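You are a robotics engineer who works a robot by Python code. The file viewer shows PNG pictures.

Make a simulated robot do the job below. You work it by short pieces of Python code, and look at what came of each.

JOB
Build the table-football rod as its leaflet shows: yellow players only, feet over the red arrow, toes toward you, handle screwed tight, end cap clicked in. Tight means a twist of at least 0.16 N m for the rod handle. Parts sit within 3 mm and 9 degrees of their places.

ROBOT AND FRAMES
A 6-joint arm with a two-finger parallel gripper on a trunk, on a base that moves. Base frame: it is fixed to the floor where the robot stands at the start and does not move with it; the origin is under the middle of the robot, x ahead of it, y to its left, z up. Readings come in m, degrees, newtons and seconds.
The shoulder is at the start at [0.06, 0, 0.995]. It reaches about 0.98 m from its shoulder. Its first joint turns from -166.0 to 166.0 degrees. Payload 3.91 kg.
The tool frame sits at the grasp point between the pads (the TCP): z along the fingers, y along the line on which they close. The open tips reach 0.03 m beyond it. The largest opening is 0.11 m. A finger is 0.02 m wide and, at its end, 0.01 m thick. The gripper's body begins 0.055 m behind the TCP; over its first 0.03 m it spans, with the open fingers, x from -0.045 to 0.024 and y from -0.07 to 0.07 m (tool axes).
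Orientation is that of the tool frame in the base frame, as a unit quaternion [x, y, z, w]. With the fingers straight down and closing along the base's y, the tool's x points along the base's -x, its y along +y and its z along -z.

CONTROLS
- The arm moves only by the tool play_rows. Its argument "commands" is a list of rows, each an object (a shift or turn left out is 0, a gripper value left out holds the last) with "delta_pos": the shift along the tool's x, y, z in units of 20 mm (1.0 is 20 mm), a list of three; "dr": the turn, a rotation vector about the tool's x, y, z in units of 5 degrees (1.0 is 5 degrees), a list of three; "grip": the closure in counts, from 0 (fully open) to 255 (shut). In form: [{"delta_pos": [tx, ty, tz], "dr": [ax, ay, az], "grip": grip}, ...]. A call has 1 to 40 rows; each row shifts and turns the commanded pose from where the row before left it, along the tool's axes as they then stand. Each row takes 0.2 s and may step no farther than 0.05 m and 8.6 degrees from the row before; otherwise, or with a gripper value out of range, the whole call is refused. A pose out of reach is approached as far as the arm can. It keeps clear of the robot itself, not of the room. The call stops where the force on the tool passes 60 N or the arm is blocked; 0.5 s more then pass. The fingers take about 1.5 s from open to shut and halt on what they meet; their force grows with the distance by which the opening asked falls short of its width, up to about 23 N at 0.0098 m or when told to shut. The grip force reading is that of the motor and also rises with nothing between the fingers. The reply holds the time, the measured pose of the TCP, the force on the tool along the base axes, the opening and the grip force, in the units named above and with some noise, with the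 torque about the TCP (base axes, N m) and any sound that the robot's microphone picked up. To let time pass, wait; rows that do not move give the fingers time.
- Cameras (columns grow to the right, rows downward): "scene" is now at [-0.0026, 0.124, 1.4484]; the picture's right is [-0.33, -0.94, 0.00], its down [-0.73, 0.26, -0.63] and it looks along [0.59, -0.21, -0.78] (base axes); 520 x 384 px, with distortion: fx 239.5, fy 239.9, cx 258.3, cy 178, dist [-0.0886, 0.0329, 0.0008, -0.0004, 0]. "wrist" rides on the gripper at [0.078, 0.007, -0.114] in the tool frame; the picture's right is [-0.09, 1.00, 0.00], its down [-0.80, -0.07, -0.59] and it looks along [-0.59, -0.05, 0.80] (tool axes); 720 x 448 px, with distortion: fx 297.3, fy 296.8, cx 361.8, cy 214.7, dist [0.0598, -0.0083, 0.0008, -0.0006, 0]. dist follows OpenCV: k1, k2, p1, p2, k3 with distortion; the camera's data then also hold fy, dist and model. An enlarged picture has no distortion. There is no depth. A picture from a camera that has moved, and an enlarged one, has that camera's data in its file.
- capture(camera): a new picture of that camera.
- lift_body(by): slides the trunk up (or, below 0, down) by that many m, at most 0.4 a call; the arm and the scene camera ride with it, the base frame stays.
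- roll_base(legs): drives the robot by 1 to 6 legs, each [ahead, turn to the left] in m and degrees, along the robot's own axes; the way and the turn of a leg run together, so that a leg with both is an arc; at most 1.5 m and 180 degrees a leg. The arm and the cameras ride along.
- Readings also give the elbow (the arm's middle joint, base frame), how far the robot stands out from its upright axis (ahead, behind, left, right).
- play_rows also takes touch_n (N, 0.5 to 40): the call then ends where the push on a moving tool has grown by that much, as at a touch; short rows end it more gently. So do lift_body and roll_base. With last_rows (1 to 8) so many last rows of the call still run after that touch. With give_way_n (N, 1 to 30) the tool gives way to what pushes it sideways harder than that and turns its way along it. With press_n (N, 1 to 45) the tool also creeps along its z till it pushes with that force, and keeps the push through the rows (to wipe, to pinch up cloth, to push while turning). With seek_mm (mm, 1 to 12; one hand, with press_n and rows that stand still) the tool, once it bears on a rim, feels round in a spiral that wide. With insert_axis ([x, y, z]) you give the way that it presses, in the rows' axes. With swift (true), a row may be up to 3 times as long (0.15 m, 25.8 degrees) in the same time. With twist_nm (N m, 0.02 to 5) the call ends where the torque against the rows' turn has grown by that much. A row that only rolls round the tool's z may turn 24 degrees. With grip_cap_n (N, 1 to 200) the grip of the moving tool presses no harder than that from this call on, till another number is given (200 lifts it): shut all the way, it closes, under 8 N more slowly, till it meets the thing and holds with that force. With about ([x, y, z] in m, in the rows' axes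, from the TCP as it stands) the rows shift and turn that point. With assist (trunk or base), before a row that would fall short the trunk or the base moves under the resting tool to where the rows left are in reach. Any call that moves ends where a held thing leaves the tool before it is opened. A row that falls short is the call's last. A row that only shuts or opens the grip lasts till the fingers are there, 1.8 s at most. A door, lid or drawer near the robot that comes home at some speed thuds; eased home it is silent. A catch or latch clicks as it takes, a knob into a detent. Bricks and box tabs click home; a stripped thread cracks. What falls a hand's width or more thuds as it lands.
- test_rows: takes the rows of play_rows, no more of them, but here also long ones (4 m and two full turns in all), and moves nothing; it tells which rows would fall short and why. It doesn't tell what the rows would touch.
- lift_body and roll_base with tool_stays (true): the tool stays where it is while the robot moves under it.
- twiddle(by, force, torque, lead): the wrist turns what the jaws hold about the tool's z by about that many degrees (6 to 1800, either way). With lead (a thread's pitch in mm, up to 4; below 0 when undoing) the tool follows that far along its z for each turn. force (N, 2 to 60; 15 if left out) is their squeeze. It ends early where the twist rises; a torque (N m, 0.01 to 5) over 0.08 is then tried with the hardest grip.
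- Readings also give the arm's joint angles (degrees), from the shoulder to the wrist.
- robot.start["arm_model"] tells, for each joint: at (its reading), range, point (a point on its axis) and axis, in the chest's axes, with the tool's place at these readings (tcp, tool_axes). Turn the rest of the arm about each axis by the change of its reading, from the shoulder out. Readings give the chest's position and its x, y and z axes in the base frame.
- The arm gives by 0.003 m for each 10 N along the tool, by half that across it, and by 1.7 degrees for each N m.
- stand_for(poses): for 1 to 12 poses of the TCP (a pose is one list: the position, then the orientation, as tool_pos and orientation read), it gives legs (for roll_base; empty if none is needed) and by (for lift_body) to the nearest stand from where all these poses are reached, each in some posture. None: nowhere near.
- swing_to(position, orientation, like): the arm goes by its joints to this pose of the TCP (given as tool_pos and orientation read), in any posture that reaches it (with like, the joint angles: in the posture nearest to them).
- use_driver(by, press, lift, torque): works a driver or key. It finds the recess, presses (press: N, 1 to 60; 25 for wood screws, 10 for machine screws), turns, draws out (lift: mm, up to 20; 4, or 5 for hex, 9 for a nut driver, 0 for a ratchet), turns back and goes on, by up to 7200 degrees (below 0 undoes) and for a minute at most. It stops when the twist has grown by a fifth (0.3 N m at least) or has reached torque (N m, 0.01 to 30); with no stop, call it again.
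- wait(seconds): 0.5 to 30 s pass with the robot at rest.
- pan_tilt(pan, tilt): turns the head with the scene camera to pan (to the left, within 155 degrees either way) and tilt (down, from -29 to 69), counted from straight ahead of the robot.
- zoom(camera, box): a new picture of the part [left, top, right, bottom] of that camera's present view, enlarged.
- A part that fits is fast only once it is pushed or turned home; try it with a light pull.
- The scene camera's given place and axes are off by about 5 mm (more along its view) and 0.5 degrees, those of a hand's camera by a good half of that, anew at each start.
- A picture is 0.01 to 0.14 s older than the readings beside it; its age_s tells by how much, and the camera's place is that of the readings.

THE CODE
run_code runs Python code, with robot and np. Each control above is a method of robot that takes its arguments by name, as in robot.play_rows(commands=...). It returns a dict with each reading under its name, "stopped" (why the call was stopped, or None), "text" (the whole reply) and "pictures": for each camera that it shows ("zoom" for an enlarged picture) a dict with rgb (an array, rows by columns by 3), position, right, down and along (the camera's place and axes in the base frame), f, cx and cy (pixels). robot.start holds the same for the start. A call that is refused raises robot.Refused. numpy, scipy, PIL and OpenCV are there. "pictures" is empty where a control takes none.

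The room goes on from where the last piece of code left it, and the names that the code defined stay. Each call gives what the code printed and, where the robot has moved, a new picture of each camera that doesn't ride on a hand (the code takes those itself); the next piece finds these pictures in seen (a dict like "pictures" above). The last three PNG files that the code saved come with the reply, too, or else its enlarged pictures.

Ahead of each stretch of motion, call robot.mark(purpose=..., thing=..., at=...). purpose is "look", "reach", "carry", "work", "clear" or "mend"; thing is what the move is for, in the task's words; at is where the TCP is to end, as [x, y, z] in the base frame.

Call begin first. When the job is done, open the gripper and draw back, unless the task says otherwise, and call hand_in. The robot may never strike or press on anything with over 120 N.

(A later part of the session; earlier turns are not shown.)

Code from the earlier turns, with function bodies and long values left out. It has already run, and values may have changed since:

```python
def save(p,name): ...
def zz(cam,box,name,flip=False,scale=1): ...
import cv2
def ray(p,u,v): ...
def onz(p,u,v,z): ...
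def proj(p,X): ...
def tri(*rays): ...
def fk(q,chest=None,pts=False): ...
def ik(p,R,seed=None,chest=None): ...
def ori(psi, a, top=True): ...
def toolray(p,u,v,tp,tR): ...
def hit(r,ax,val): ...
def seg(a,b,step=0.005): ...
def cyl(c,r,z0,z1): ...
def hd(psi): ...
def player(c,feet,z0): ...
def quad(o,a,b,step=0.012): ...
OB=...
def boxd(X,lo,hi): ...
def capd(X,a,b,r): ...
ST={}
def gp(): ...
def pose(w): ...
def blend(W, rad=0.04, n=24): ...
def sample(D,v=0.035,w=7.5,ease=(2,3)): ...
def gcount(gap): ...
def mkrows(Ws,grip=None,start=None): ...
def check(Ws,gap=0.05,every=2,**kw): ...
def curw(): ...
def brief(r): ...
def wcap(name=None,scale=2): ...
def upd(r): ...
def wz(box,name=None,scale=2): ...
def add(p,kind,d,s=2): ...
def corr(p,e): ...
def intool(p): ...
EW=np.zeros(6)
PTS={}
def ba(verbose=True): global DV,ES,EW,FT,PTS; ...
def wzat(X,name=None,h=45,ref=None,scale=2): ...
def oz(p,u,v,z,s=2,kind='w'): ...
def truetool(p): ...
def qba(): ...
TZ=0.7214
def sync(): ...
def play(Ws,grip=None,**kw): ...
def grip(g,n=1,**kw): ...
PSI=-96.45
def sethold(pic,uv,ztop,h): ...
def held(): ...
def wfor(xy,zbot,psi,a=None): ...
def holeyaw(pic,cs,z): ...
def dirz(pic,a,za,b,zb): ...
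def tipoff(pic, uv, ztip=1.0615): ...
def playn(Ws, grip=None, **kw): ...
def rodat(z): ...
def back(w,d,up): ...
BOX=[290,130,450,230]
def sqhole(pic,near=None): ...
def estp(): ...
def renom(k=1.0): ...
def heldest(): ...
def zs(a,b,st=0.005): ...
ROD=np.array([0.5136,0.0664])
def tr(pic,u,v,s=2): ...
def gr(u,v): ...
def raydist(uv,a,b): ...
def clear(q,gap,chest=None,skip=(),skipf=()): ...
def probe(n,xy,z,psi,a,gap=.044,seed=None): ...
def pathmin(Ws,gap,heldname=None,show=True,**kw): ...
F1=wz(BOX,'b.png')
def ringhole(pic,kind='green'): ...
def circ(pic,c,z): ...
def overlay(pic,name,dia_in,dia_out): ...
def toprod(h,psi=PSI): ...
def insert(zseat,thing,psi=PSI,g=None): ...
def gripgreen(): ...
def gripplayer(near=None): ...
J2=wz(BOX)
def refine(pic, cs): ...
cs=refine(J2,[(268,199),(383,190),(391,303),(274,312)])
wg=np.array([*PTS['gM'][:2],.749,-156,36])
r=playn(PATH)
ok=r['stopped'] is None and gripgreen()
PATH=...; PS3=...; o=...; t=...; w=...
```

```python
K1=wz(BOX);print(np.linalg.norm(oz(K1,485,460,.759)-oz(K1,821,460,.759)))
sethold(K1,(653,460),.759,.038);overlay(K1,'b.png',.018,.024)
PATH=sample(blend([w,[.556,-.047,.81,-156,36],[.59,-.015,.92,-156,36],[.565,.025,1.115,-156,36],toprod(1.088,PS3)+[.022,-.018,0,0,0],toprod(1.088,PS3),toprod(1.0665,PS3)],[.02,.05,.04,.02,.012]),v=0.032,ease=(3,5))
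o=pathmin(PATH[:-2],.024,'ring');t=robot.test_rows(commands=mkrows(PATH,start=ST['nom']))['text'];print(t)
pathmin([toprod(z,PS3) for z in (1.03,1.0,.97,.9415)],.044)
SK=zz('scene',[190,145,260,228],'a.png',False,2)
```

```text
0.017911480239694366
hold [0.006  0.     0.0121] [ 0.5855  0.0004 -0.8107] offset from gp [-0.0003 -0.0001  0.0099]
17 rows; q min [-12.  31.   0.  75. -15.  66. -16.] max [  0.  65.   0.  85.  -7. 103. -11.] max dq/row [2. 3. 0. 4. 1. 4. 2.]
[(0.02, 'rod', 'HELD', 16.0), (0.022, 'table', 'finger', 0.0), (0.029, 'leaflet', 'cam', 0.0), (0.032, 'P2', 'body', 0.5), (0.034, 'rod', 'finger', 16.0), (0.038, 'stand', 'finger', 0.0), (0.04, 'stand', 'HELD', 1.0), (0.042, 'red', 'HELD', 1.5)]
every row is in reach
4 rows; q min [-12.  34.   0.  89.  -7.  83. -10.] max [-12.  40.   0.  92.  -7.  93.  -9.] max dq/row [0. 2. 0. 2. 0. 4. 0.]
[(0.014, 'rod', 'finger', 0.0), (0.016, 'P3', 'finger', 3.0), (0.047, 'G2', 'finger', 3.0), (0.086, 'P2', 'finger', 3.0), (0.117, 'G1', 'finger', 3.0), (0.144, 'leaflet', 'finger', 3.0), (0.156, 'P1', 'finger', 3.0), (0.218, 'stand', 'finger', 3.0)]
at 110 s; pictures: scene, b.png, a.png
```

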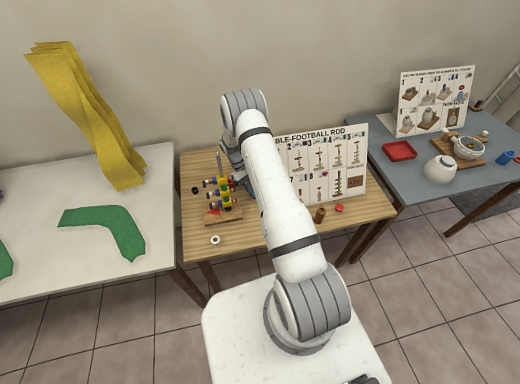

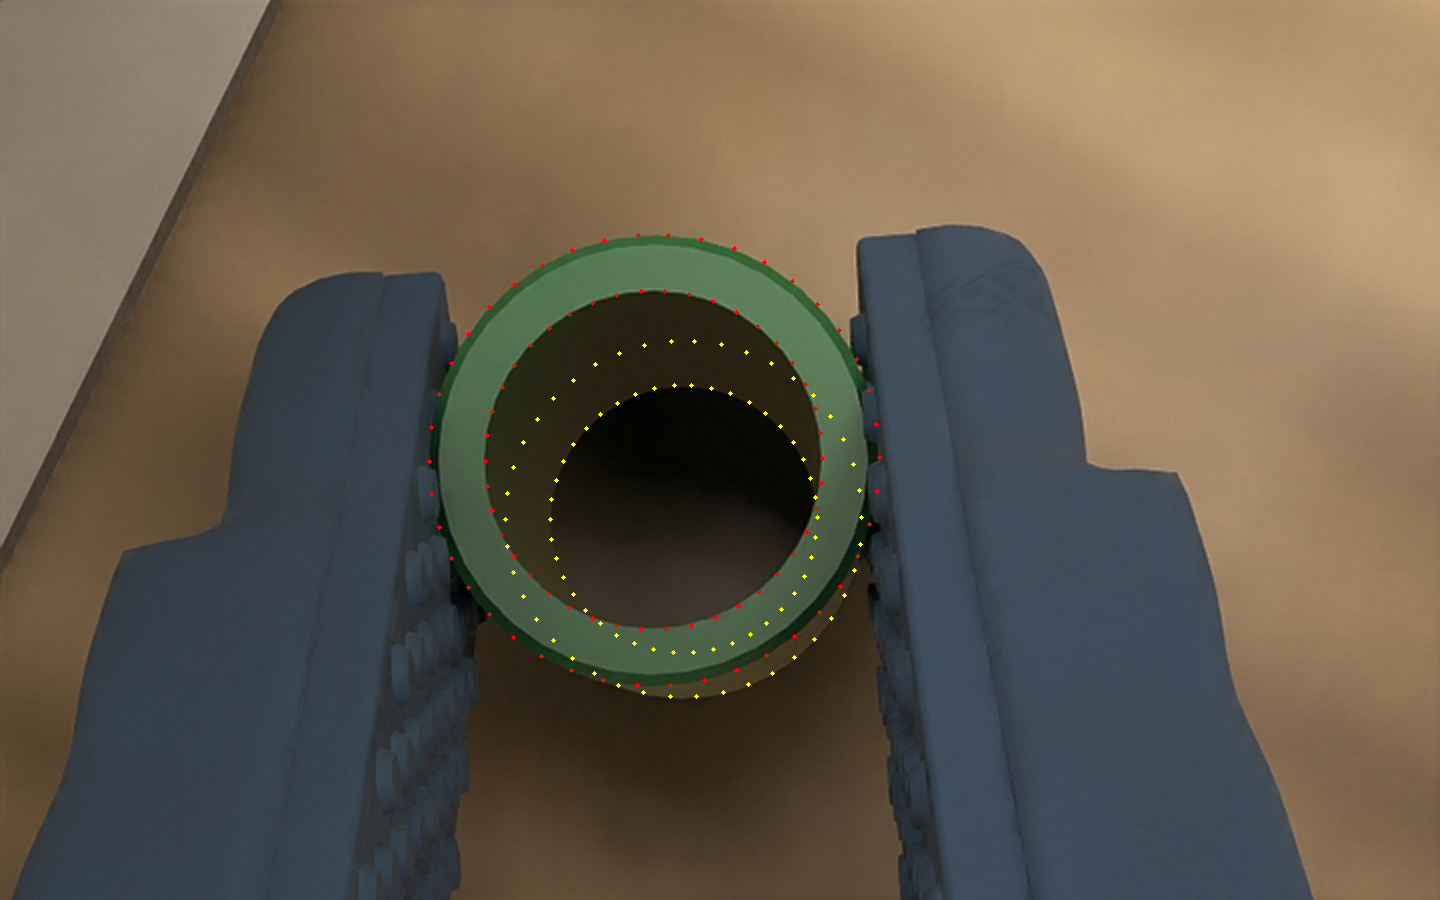

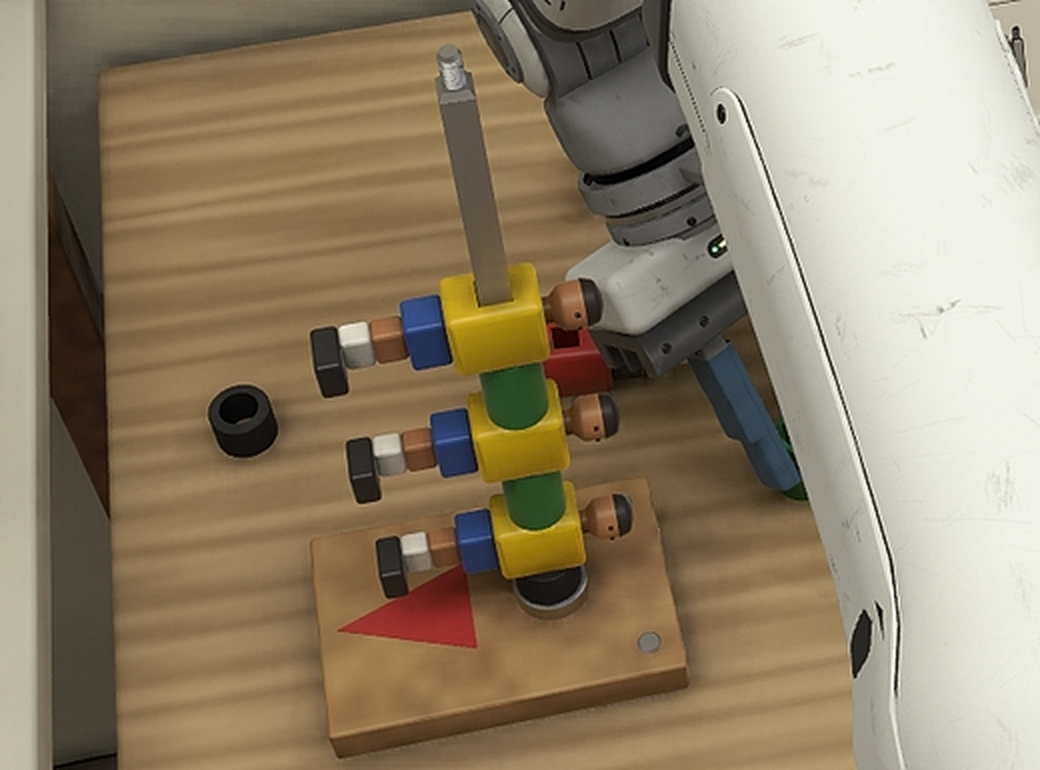

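```python
renom(.3)
robot.mark(purpose='carry',thing='green spacer',at=pose(toprod(.9415,PS3))[0].tolist())
r=playn(PATH);b=heldest();K2=wz(BOX);overlay(K2,'b.png',.018,.024)
```

```text
t 114.0 w [   0.5138    0.0649    1.0946 -155.862    35.8556] ytilt -0.14 F [-0.4, 0.4, 0.1] M [-0.01, -0.04, -0.01] gap 0.0224 23.3 stop None q [-11.9  31.7   0.   86.3  -7.3  97.2 -11. ] ch 1.0944
  > joints allow a turn about the tool's z of: [180.0, -160.0]
  mm vs nominal: tool_pos [ 1.1 -0.4 -1.1] cam [-0.1 -1.5  0. ] fk [ 0.5  0.6 -2.2] rot [-0.13 -0.04  0.14]
held bottom [0.5144 0.0649 1.0653] off rod mm [ 0.8 -1.5] axis [-0.0008  0.0026  1.    ]
at 114 s; pictures: scene, b.png
```

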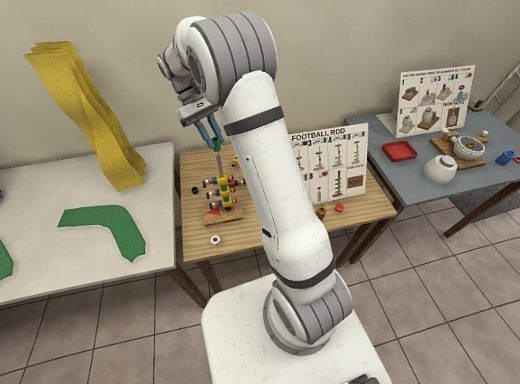

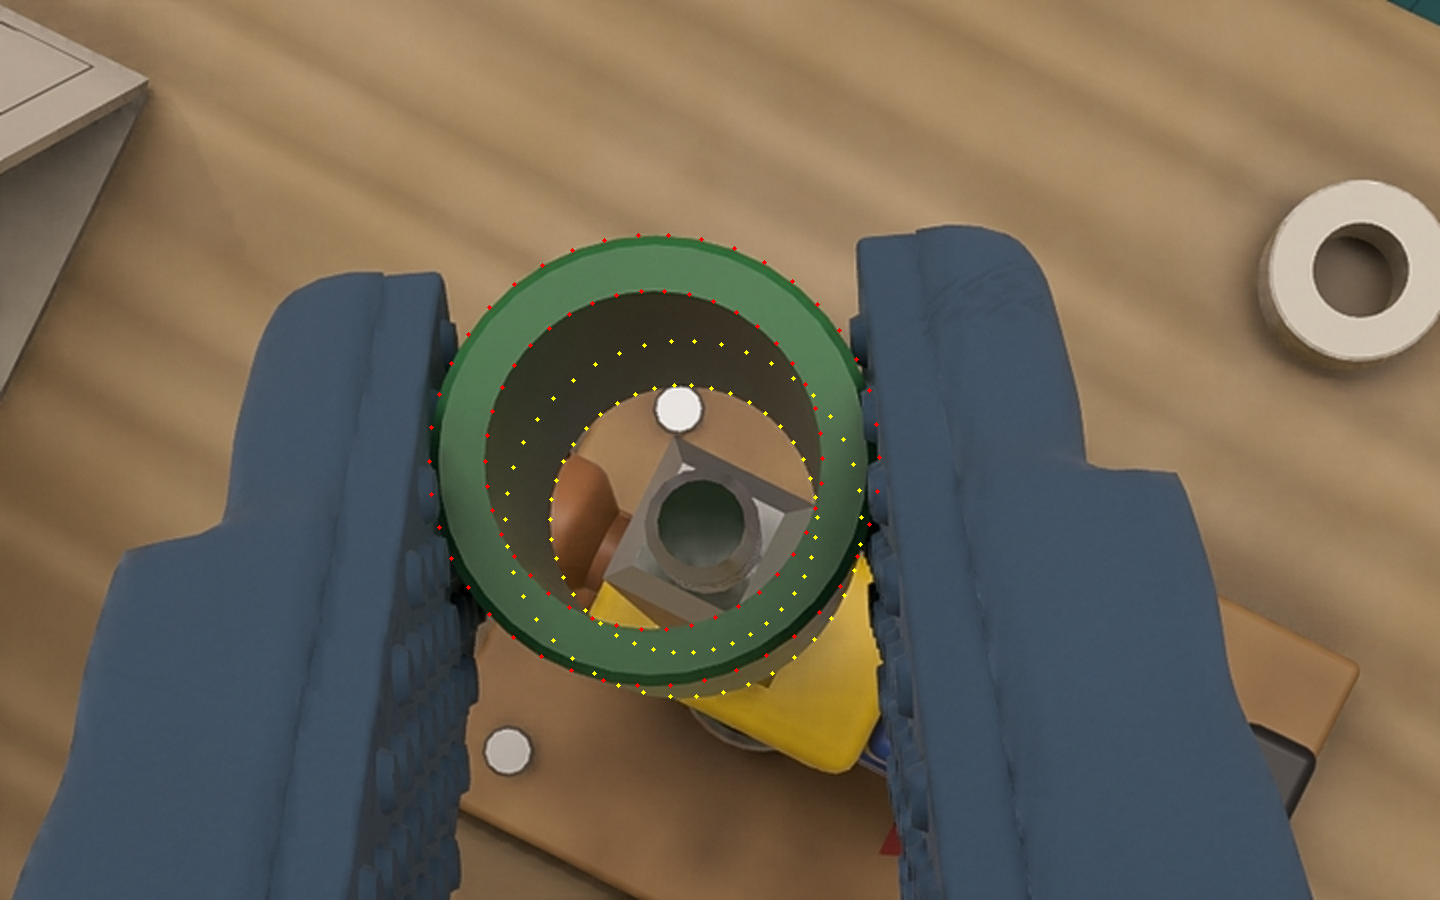

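```python
print(tipoff(K2,(702,522)))
ok=insert(.9415,'green spacer',psi=PS3);print(ok)
OB['G3']=cyl(ROD,.012,.9415,.9795)
w=ST['w'];wg=np.array([.7564,-.0351,.740,-221,0])
PATH=sample(blend([w,back(w,.05,.02),[.70,.02,.93,-195,12],back(wg,0,.06),wg],[.02,.06,.03]),v=0.03,ease=(1,4))
o=pathmin(PATH,.044);t=robot.test_rows(commands=mkrows(PATH,start=ST['nom']))['text'];print(t)
wcap('a.png',1);
```

```text
[-0.0006  0.001 ]
t 115.9 w [   0.5122    0.0672    1.0604 -155.8108   35.8858] ytilt -0.05 F [-0.9, -0.1, 0.1] M [0.0, -0.01, 0.01] gap 0.0224 23.3 stop None q [-12.1  33.7   0.   88.5  -7.1  93.1 -10.3] ch 1.0944
  > joints allow a turn about the tool's z of: [180.0, -160.0]
  mm vs nominal: tool_pos [ 0.1  2.3 -0.1] cam [-1.7  0.7  0.3] fk [-0.2  2.6 -1.1] rot [-0.06  0.02  0.19]
held bottom [0.5133 0.0672 1.0316] off rod mm [-0.3  0.8] axis [0.0003 0.0014 1.    ]
t 117.7 w [   0.513     0.0663    0.9709 -155.8111   35.8146] ytilt -0.1 F [1.5, -1.2, -0.2] M [-0.01, 0.02, 0.01] gap 0.0224 22.8 stop None q [-12.   40.3   0.   92.3  -7.2  82.7  -9. ] ch 1.0944
  > joints allow a turn about the tool's z of: [180.0, -160.0]
  mm vs nominal: tool_pos [-1.2  1.3 -0. ] cam [-0.9 -0.2  0.3] fk [-0.7  1.4 -0.3] rot [-0.08 -0.06  0.19]
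held bottom [0.513  0.0662 0.9423] off rod mm [-0.6 -0.2] axis [-0.0012  0.0017  1.    ]
t 118.5 w [   0.5126    0.0666    0.9704 -156.3044   35.8169] ytilt -0.1 F [0.6, 0.2, 0.3] M [0.02, 0.02, 0.01] gap 0.0448 0.1 stop None q [-12.   40.3   0.   92.3  -7.   82.7  -8.7] ch 1.0944
  > mean force: [0.69, -0.27, 0.2]
  > joints allow a turn about the tool's z of: [180.0, -160.0]
True
17 rows; q min [-12.  41.   0.  59.  -7.  49.  -9.] max [ 3. 72.  0. 89.  4. 89. 38.] max dq/row [3. 3. 0. 7. 2. 5. 5.]
[(0.009, 'table', 'finger', 16.0), (0.01, 'G3', 'finger', 0.0), (0.011, 'p4', 'finger', 14.0), (0.014, 'rod', 'finger', 0.0), (0.025, 'P3', 'finger', 0.0), (0.055, 'G2', 'finger', 0.0), (0.057, 'rod', 'fore2', 16.0), (0.075, 'leaflet', 'fore', 16.0)]
every row is in reach
at 119 s; pictures: scene, a.png
```

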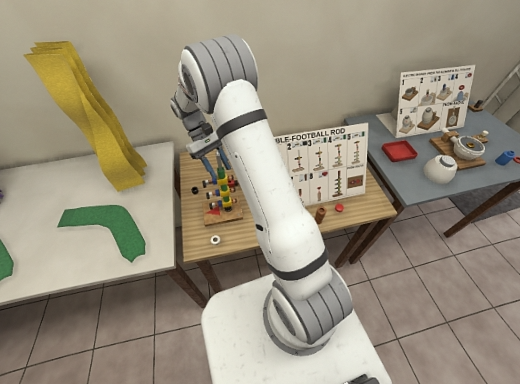

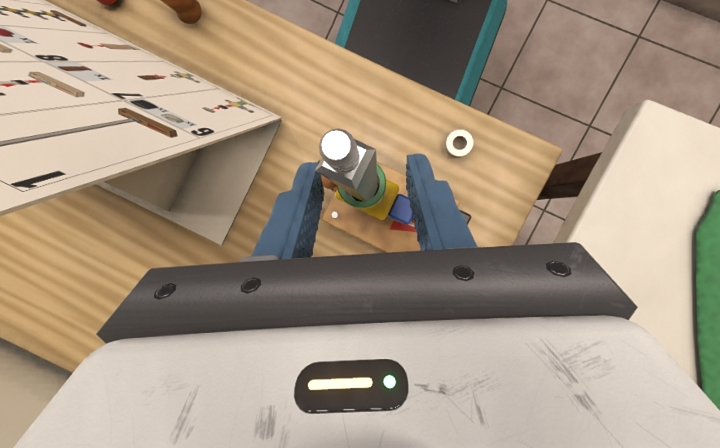

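```python
wg[2]=.742
PATH=sample(blend([w,back(w,.05,.02),[.70,.02,.93,-195,12],back(wg,0,.06),wg],[.02,.06,.03]),v=0.03,ease=(1,4))
renom(.3)
robot.mark(purpose='reach',thing='yellow player',at=pose(wg)[0].tolist())
r=playn(PATH);L1=wz(BOX,'b.png',1);wcap('a.png',1)
print(proj(corr(intool(L1),EW),[0,0,.009]))
```

```text
t 122.4 w [  0.7548  -0.0333   0.7411 139.0552  -0.1172] ytilt 0.32 F [-0.3, -0.1, -0.2] M [0.02, 0.0, 0.0] gap 0.0448 0.1 stop None q [ 2.8 72.   0.  59.3  0.3 48.5 37.9] ch 1.0944
  > joints allow a turn about the tool's z of: [130.0, -210.0]
  mm vs nominal: tool_pos [-1.   1.9 -0.7] cam [-1.7  1.7 -0.9] fk [-1.   2.2 -0.5] rot [ 0.16 -0.3   0.05]
[330.9089 293.3908]
at 122 s; pictures: scene, b.png, a.png
```

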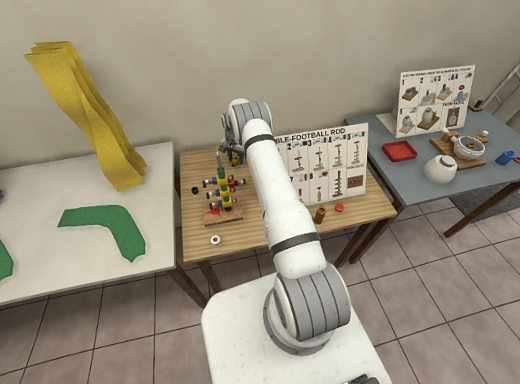

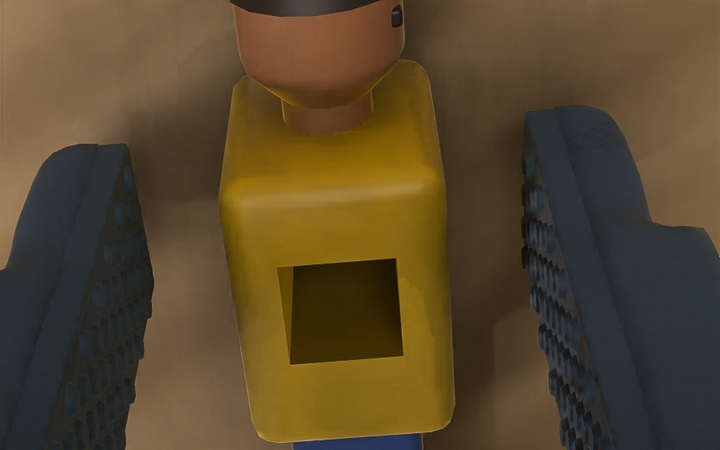

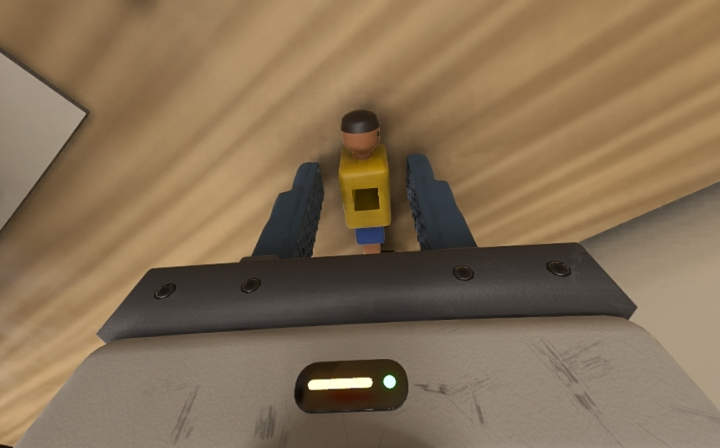

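```python
c0=refine(L1,[(277,267),(396,259),(403,355),(289,364)]);print(holeyaw(L1,c0,.753))
grip(255);L2=wz(BOX,'b.png',2)
```

```text
(array([ 0.7569, -0.0339,  0.753 ]), array([49.2, 49.6, 49.4, 50.1]), array([0.0126, 0.0126, 0.0124, 0.0126]))
t 123.2 w [  0.7551  -0.0332   0.7409 139.0584  -0.0499] ytilt 0.26 F [0.0, -0.6, 0.5] M [-0.01, -0.01, 0.02] gap 0.0236 23.4 stop None q [ 2.8 72.1  0.  59.1  0.3 48.7 37.9] ch 1.0944
  > mean force: [0.14, 0.17, -0.32]
  > joints allow a turn about the tool's z of: [130.0, -210.0]
at 123 s; pictures: scene, b.png
```

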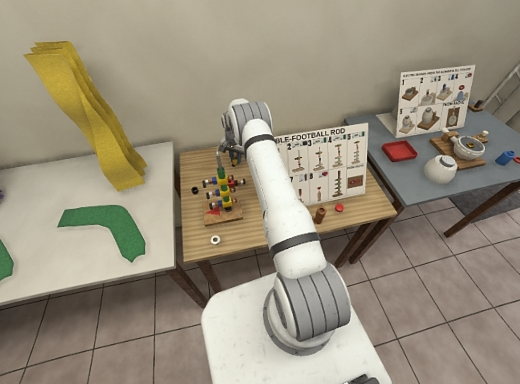

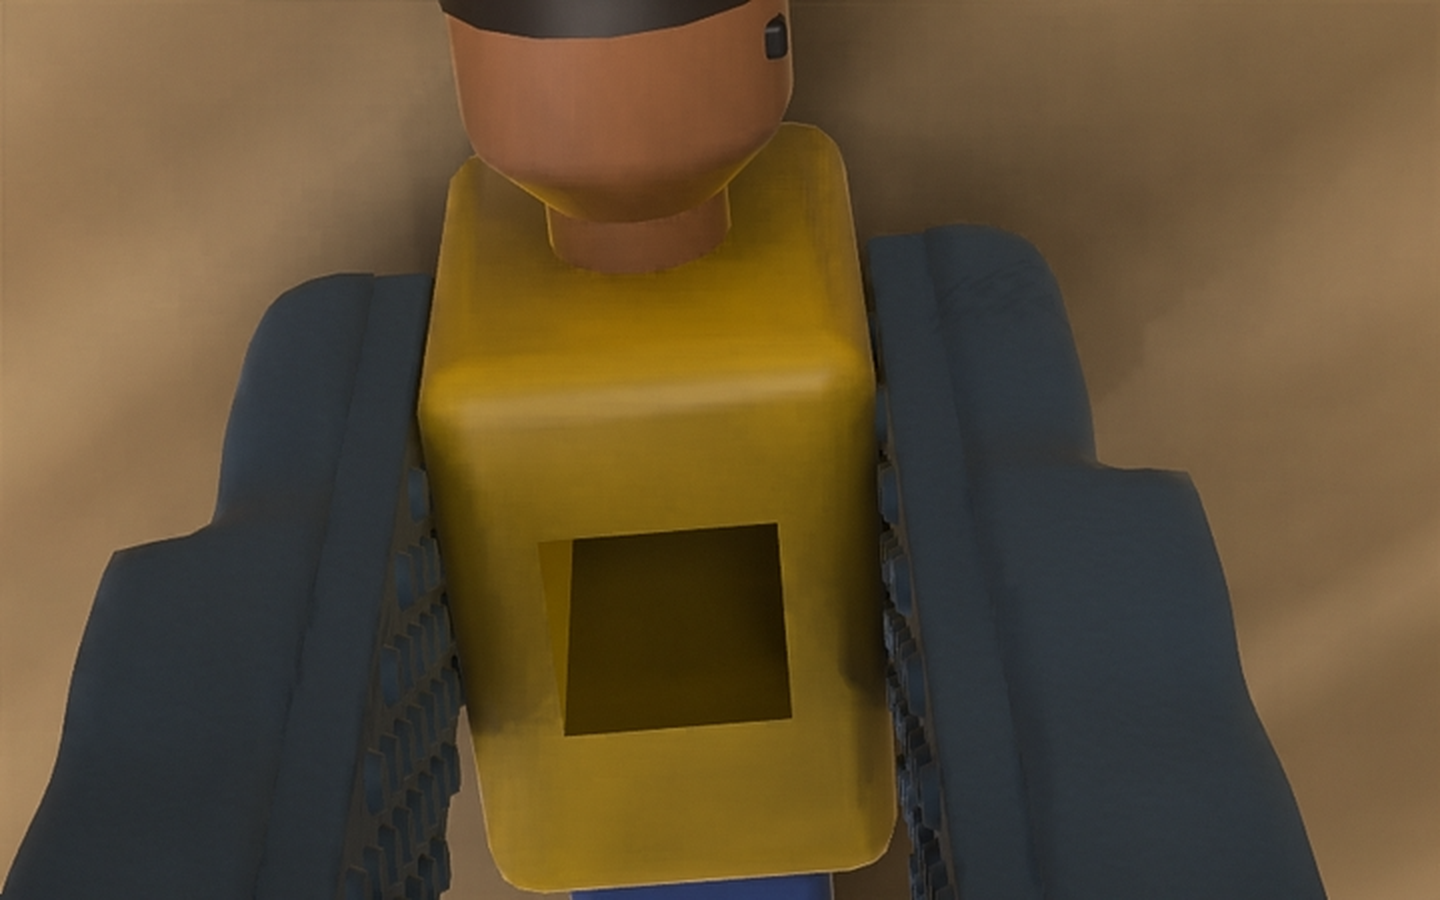

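```python
cs=np.array([(538,542),(777.5,523),(792,717),(565,736)]);print(holeyaw(L2,cs,.753),estp()-ST['p'])
sethold(L2,proj(corr(L2,EW),holeyaw(L2,cs,.753)[0])*2+.5,.753,.032)
OB.pop('p4');w=ST['w']
PATH=sample(blend([w,back(w,0,.05),[.64,.03,1.10,-125,0],toprod(1.088)+[.04,-.012,0,-8,0],toprod(1.088),toprod(1.0665)],[.02,.05,.02,.012]),v=0.035,w=8,ease=(2,5))
o=pathmin(PATH[:-2],.024,'player');t=robot.test_rows(commands=mkrows(PATH,start=ST['nom']))['text'];print(t)
if o[0][0]>0.012 and 'every row' in t:
    renom(.3)
    robot.mark(purpose='carry',thing='yellow player',at=pose(toprod(.9795))[0].tolist())
    r=playn(PATH);b=heldest();L3=wz([270,90,460,230],'b.png',2);wcap('a.png',1)
    print([proj(corr(L3,EW),[*ROD,z])*2 for z in (1.0615,1.02,.9795)])
```

```text
(array([ 0.7568, -0.0346,  0.753 ]), array([49.3, 49.3, 49.9, 49.5]), array([0.0126, 0.0125, 0.0126, 0.0126])) [ 0.0006 -0.0008  0.0001]
hold [-0.0022  0.0001  0.0079] [-0.0009  0.0046 -1.    ] offset from gp [ 0.0017 -0.0014  0.0121]
20 rows; q min [ -8.  12.   0.  59.  -0.  50. -75.] max [  3.  71.   0. 108.   0.  66.  38.] max dq/row [1. 4. 0. 6. 0. 2. 7.]
[(0.021, 'rod', 'HELD', 19.0), (0.022, 'table', 'finger', 0.0), (0.031, 'rod', 'finger', 19.0), (0.064, 'rod', 'fore2', 0.0), (0.077, 'wall', 'HELD', 0.0), (0.08, 'red', 'HELD', 1.5), (0.082, 'leaflet', 'fore', 0.0), (0.085, 'rod', 'cam', 7.0)]
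every row is in reach
t 128.0 w [  0.5128   0.0652   1.0882 -96.481   -0.3356] ytilt 0.16 F [0.1, -0.1, 0.4] M [-0.04, 0.01, 0.01] gap 0.0235 23.2 stop None q [ -8.1  12.4   0.  109.6   0.2  58.  -75.6] ch 1.0944
  > joints allow a turn about the tool's z of: [240.0, -90.0]
  mm vs nominal: tool_pos [-0.9  1.4  1.7] cam [-0.5  0.9  1.8] fk [-0.9  1.   1.7] rot [ 0.3   0.13 -0.03]
held bottom [0.513  0.0667 1.0681] off rod mm [-0.6  0.3] axis [-0.0023 -0.0048  1.    ]
[array([702.6775, 462.6753]), array([702.7126, 288.5665]), array([702.7376, 165.1305])]
at 128 s; pictures: scene, b.png, a.png
```

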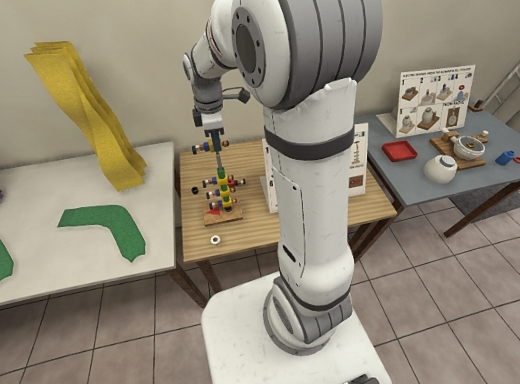

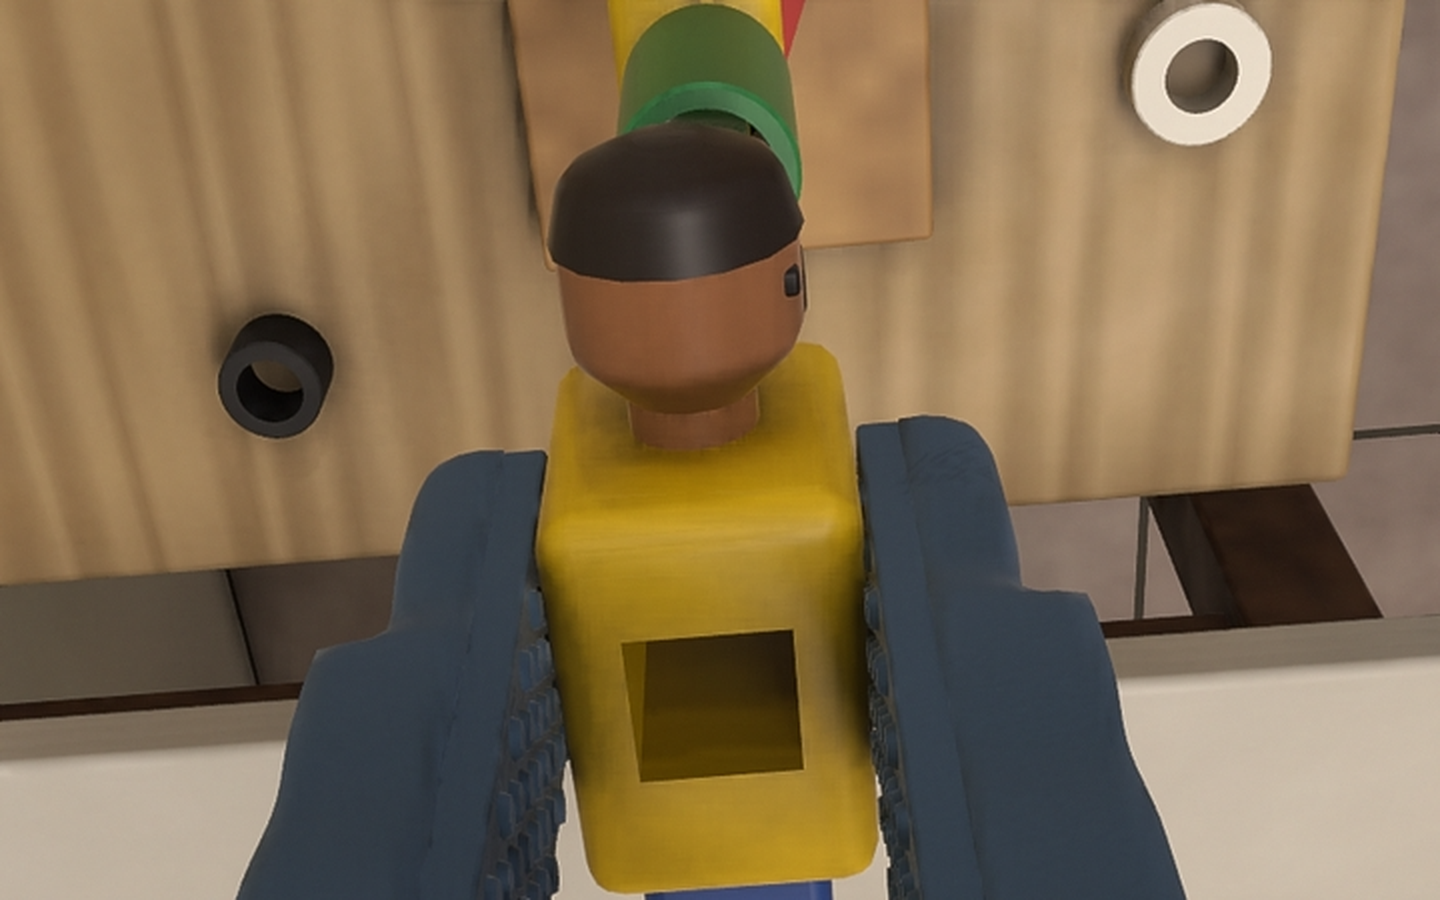

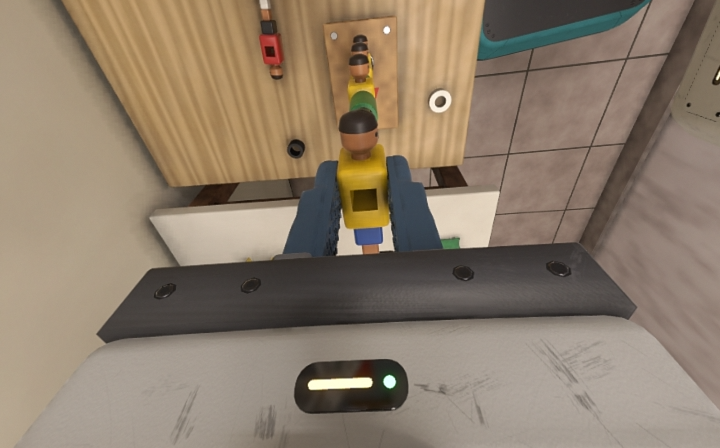

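```python
print('b2',oz(L3,270,390,.7397),'wh',oz(L3,1201,76,.7336))
ok=insert(.9795,'yellow player');print(ok)
OB['P4']=player(ROD,83.5,.9795)
wcap('a.png',1);SL=zz('scene',[180,125,260,228],'b.png',False,2)
OB['b2']=cyl(PTS['b2'],.014,TZ,.7397)
w=ST['w'];wg=np.array([*PTS['b2'][:2],.7365,-120,0])
PATH=sample(blend([w,back(w,.0,.02),back(w,.05,.04),[.65,.17,.98,-112,0],back(wg,0,.06),wg],[.012,.02,.06,.03]),v=0.032,ease=(2,4))
o=pathmin(PATH,.044);t=robot.test_rows(commands=mkrows(PATH,start=ST['nom']))['text'];print(t)
```

```text
b2 [0.6553 0.1798 0.7397] wh [0.4053 0.1487 0.7336]
t 129.8 w [  0.5131   0.0649   1.054  -96.6362  -0.1305] ytilt 0.25 F [-2.2, -2.6, 0.9] M [-0.07, 0.01, 0.02] gap 0.0235 23.4 stop None q [ -8.2  15.1   0.  111.9   0.1  53.1 -75.4] ch 1.0944
  > joints allow a turn about the tool's z of: [240.0, -90.0]
  mm vs nominal: tool_pos [0.5 0.5 2.1] cam [-0.1  0.7  2.1] fk [0.8 1.5 1.5] rot [ 0.11  0.24 -0.19]
held bottom [0.5141 0.0664 1.0337] off rod mm [ 0.5 -0. ] axis [-0.0004 -0.0014  1.    ]
t 131.4 w [  0.5143   0.0636   1.0007 -96.506   -0.2128] ytilt 0.25 F [-1.5, -0.9, -0.1] M [0.0, 0.05, 0.01] gap 0.0235 23.1 stop None q [ -8.1  19.5   0.  115.3   0.3  45.2 -75.7] ch 1.0944
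  > joints allow a turn about the tool's z of: [240.0, -90.0]
  mm vs nominal: tool_pos [ 0.5  0.8 -1.1] cam [ 1.1 -0.6  0.2] fk [ 0.8  1.6 -0.3] rot [ 0.19  0.23 -0.06]
held bottom [0.5144 0.066  0.9799] off rod mm [ 0.8 -0.4] axis [-0.0006 -0.0028  1.    ]
t 132.1 w [  0.5141   0.065    1.0004 -96.4659   0.2996] ytilt 0.25 F [-0.1, -0.9, 0.3] M [-0.04, -0.01, 0.01] gap 0.0442 0.2 stop None q [ -8.3  19.7   0.  115.1  -0.4  45.5 -75. ] ch 1.0944
  > mean force: [-0.17, -0.04, 0.07]
  > joints allow a turn about the tool's z of: [240.0, -90.0]
True
18 rows; q min [-17.  18.   0.  81.  -0.  36. -76.] max [ -8.  63.   0. 115.   0.  54. -43.] max dq/row [3. 4. 0. 5. 0. 3. 4.]
[(0.006, 'P4', 'finger', 4.0), (0.006, 'table', 'finger', 17.0), (0.008, 'b2', 'finger', 15.5), (0.014, 'rod', 'finger', 0.0), (0.023, 'G3', 'finger', 0.0), (0.041, 'P4', 'fore', 17.0), (0.045, 'P3', 'cam', 13.5), (0.047, 'P4', 'cam', 11.0)]
every row is in reach
at 132 s; pictures: scene, a.png, b.png
```

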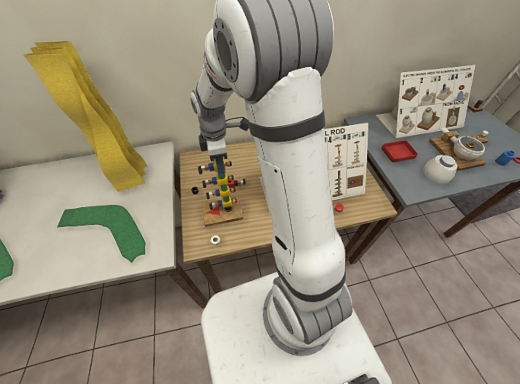

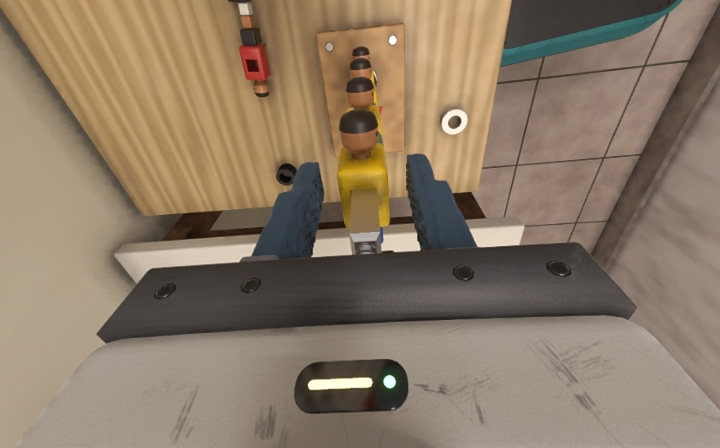

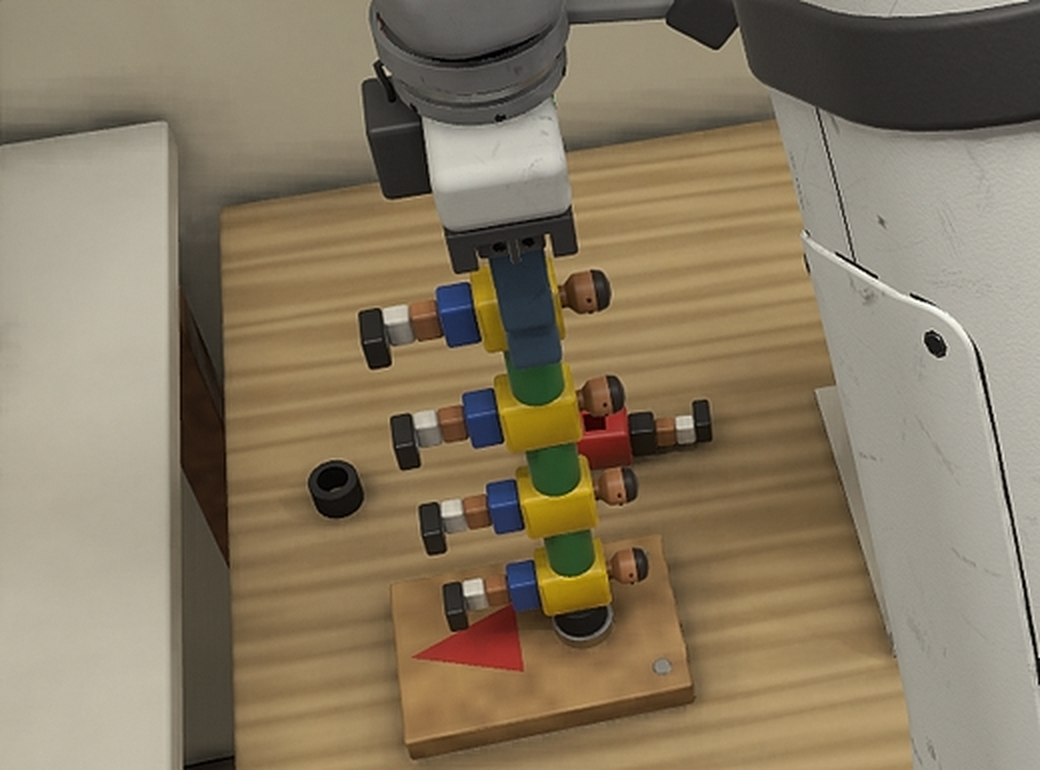

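```python
wg=np.array([.6553,.178,.7365,PSI,0])
PATH=sample(blend([w,back(w,.05,.052),[.65,.165,1.02,PSI,0],back(wg,0,.06),wg],[.02,.06,.03]),v=0.032,ease=(2,4))
o=pathmin(PATH,.044)
if o[1][0]>0.007:
    renom(.3)
    robot.mark(purpose='reach',thing='black bumper',at=pose(wg)[0].tolist())
    r=playn(PATH);M1=wz(BOX,'b.png',2);wcap('a.png',1)
    print(proj(corr(M1,EW),[*gp()[:2],.7397])*2)
```

```text
18 rows; q min [-17.  17.   0.  81.  -0.  36. -75.] max [ -9.  63.   0. 115.   0.  58. -67.] max dq/row [3. 5. 0. 6. 0. 4. 3.]
[(0.005, 'table', 'finger', 17.0), (0.008, 'b2', 'finger', 15.5), (0.011, 'P4', 'finger', 0.0), (0.014, 'rod', 'finger', 0.0), (0.021, 'G3', 'finger', 0.0), (0.039, 'stand', 'finger', 17.0), (0.042, 'P4', 'fore', 17.0), (0.053, 'rod', 'fore', 17.0)]
t 136.1 w [  0.6567   0.1786   0.7372 -96.4803  -0.1256] ytilt 0.07 F [1.0, -0.2, 0.9] M [0.0, 0.0, -0.02] gap 0.0442 0.1 stop None q [-16.7  63.4   0.   80.6   0.1  36.  -66.9] ch 1.0944
  > joints allow a turn about the tool's z of: [240.0, -100.0]
  mm vs nominal: tool_pos [0.9 1.6 1.5] cam [1.5 0.6 0.7] fk [1.6 1.5 1.3] rot [ 0.13  0.05 -0.03]
[661.9376 505.7316]
at 136 s; pictures: scene, b.png, a.png
```

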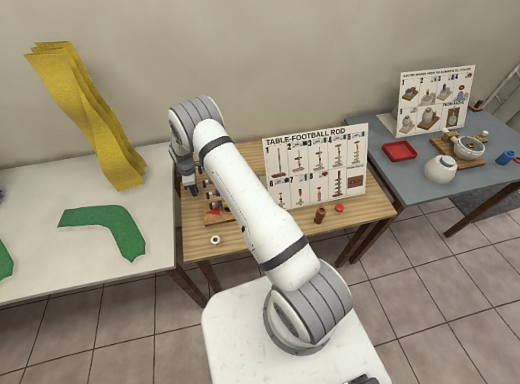

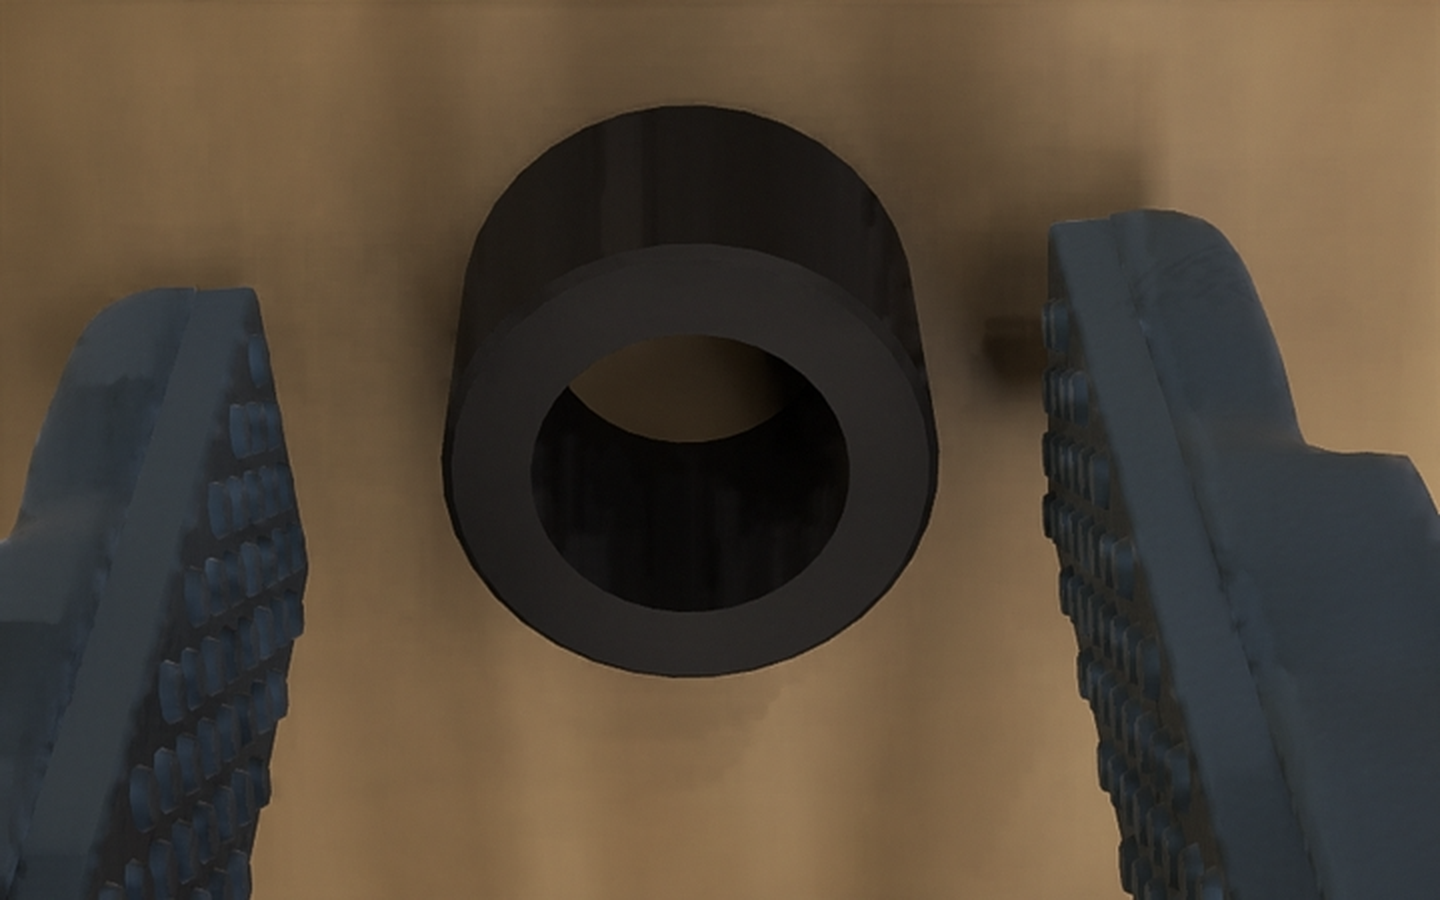

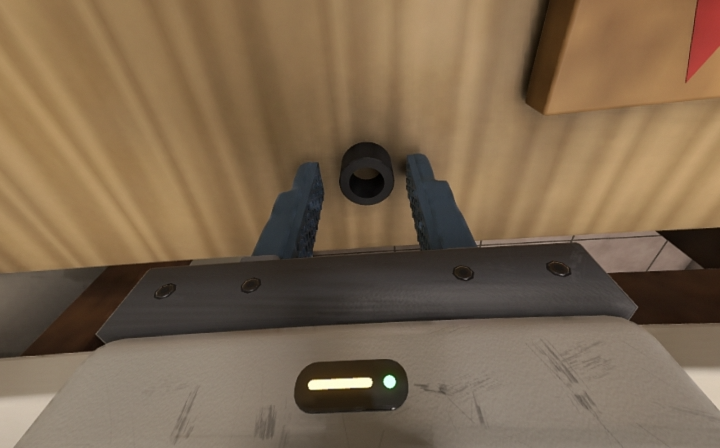

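```python
grip(255);M2=wz(BOX)
from scipy.ndimage import map_coordinates
from scipy.optimize import minimize
def fitring(pic,X0,dia,extra=()):
    # maximise edge strength along a level circle of known size; returns centre
    im=pic['rgb'].astype(np.float32);im=np.log(im+10);c=corr(pic,EW);T=np.arange(0,6.283,.07);U=np.c_[np.cos(T),np.sin(T),0*T]
    C=np.c_[c['right'],c['down'],c['along']]
    def pr(X):
        L=(X-c['position'])@C;return c['f']*L[:,:2]/L[:,2:]+[c['cx'],c['cy']]
    def score(X,g,e):
        a=pr(X+U*(dia/2-e));b=pr(X+U*(dia/2+e))
        d=np.array([map_coordinates(g[...,k],[a[:,1],a[:,0]],order=1)-map_coordinates(g[...,k],[b[:,1],b[:,0]],order=1) for k in range(3)])
        return -np.mean(np.sqrt(np.linalg.norm(d,axis=0)))
    g=cv2.GaussianBlur(im,(0,0),2);X0=np.array(X0,float)
    X=min((X0+[i,j,0] for i in np.arange(-.004,.0041,.0005) for j in np.arange(-.004,.0041,.0005)),key=lambda X:score(X,g,.0004))
    for s,e in ((2,.0003),(.8,.00012)):
        g=cv2.GaussianBlur(im,(0,0),s);vd=(X-c['position'])/np.linalg.norm(X-c['position'])
        X=minimize(score,X,args=(g,e),method='Nelder-Mead',options={'initial_simplex':[X,X+[.0003,0,0],X+[0,.0003,0],X+vd*.002],'xatol':1e-5}).x
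    return X
X=fitring(M2,[*gp()[:2],.7397],.018);print(X,X-gp())
uv=proj(corr(M2,EW),X)*2+.5;sethold(M2,uv,(X[2]+.7397-(estp()-ST['p'])[2])/2,.018);overlay(M2,'b.png',.018,.028)
OB.pop('b2');w=ST['w']
PATH=sample(blend([w,back(w,0,.06),[.63,.15,1.09,PSI,0],toprod(1.086)+[.035,.025,0,0,0],toprod(1.086),toprod(1.0665)],[.02,.05,.02,.012]),v=0.035,ease=(2,5))
o=pathmin(PATH[:-2],.028,'ring');t=robot.test_rows(commands=mkrows(PATH,start=ST['nom']))['text'];print(t)
```

```text
t 137.1 w [  0.6565   0.1777   0.7384 -96.486   -0.1818] ytilt 0.13 F [-0.2, 0.2, 0.2] M [0.02, 0.02, 0.01] gap 0.0263 23.1 stop None q [-16.6  63.4   0.   80.6   0.1  36.  -67. ] ch 1.0944
  > mean force: [-0.07, 0.0, 0.04]
  > joints allow a turn about the tool's z of: [240.0, -100.0]
[0.6565 0.1772 0.7397] [-0.     -0.0004  0.0013]
hold [ 0.0006 -0.      0.0185] [-0.0032  0.0023 -1.    ] offset from gp [-0.     -0.0006  0.0015]
16 rows; q min [-17.  12.   0.  82.  -0.  36. -75.] max [ -8.  62.   0. 108.   0.  65. -67.] max dq/row [1. 5. 0. 6. 0. 4. 2.]
[(0.017, 'table', 'finger', 0.0), (0.021, 'rod', 'HELD', 15.0), (0.028, 'rod', 'finger', 15.0), (0.047, 'P4', 'fore', 0.0), (0.049, 'stand', 'finger', 0.0), (0.055, 'P4', 'body', 5.5), (0.057, 'rod', 'fore', 0.0), (0.058, 'stand', 'HELD', 0.0)]
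every row is in reach
at 137 s; pictures: scene, b.png
```

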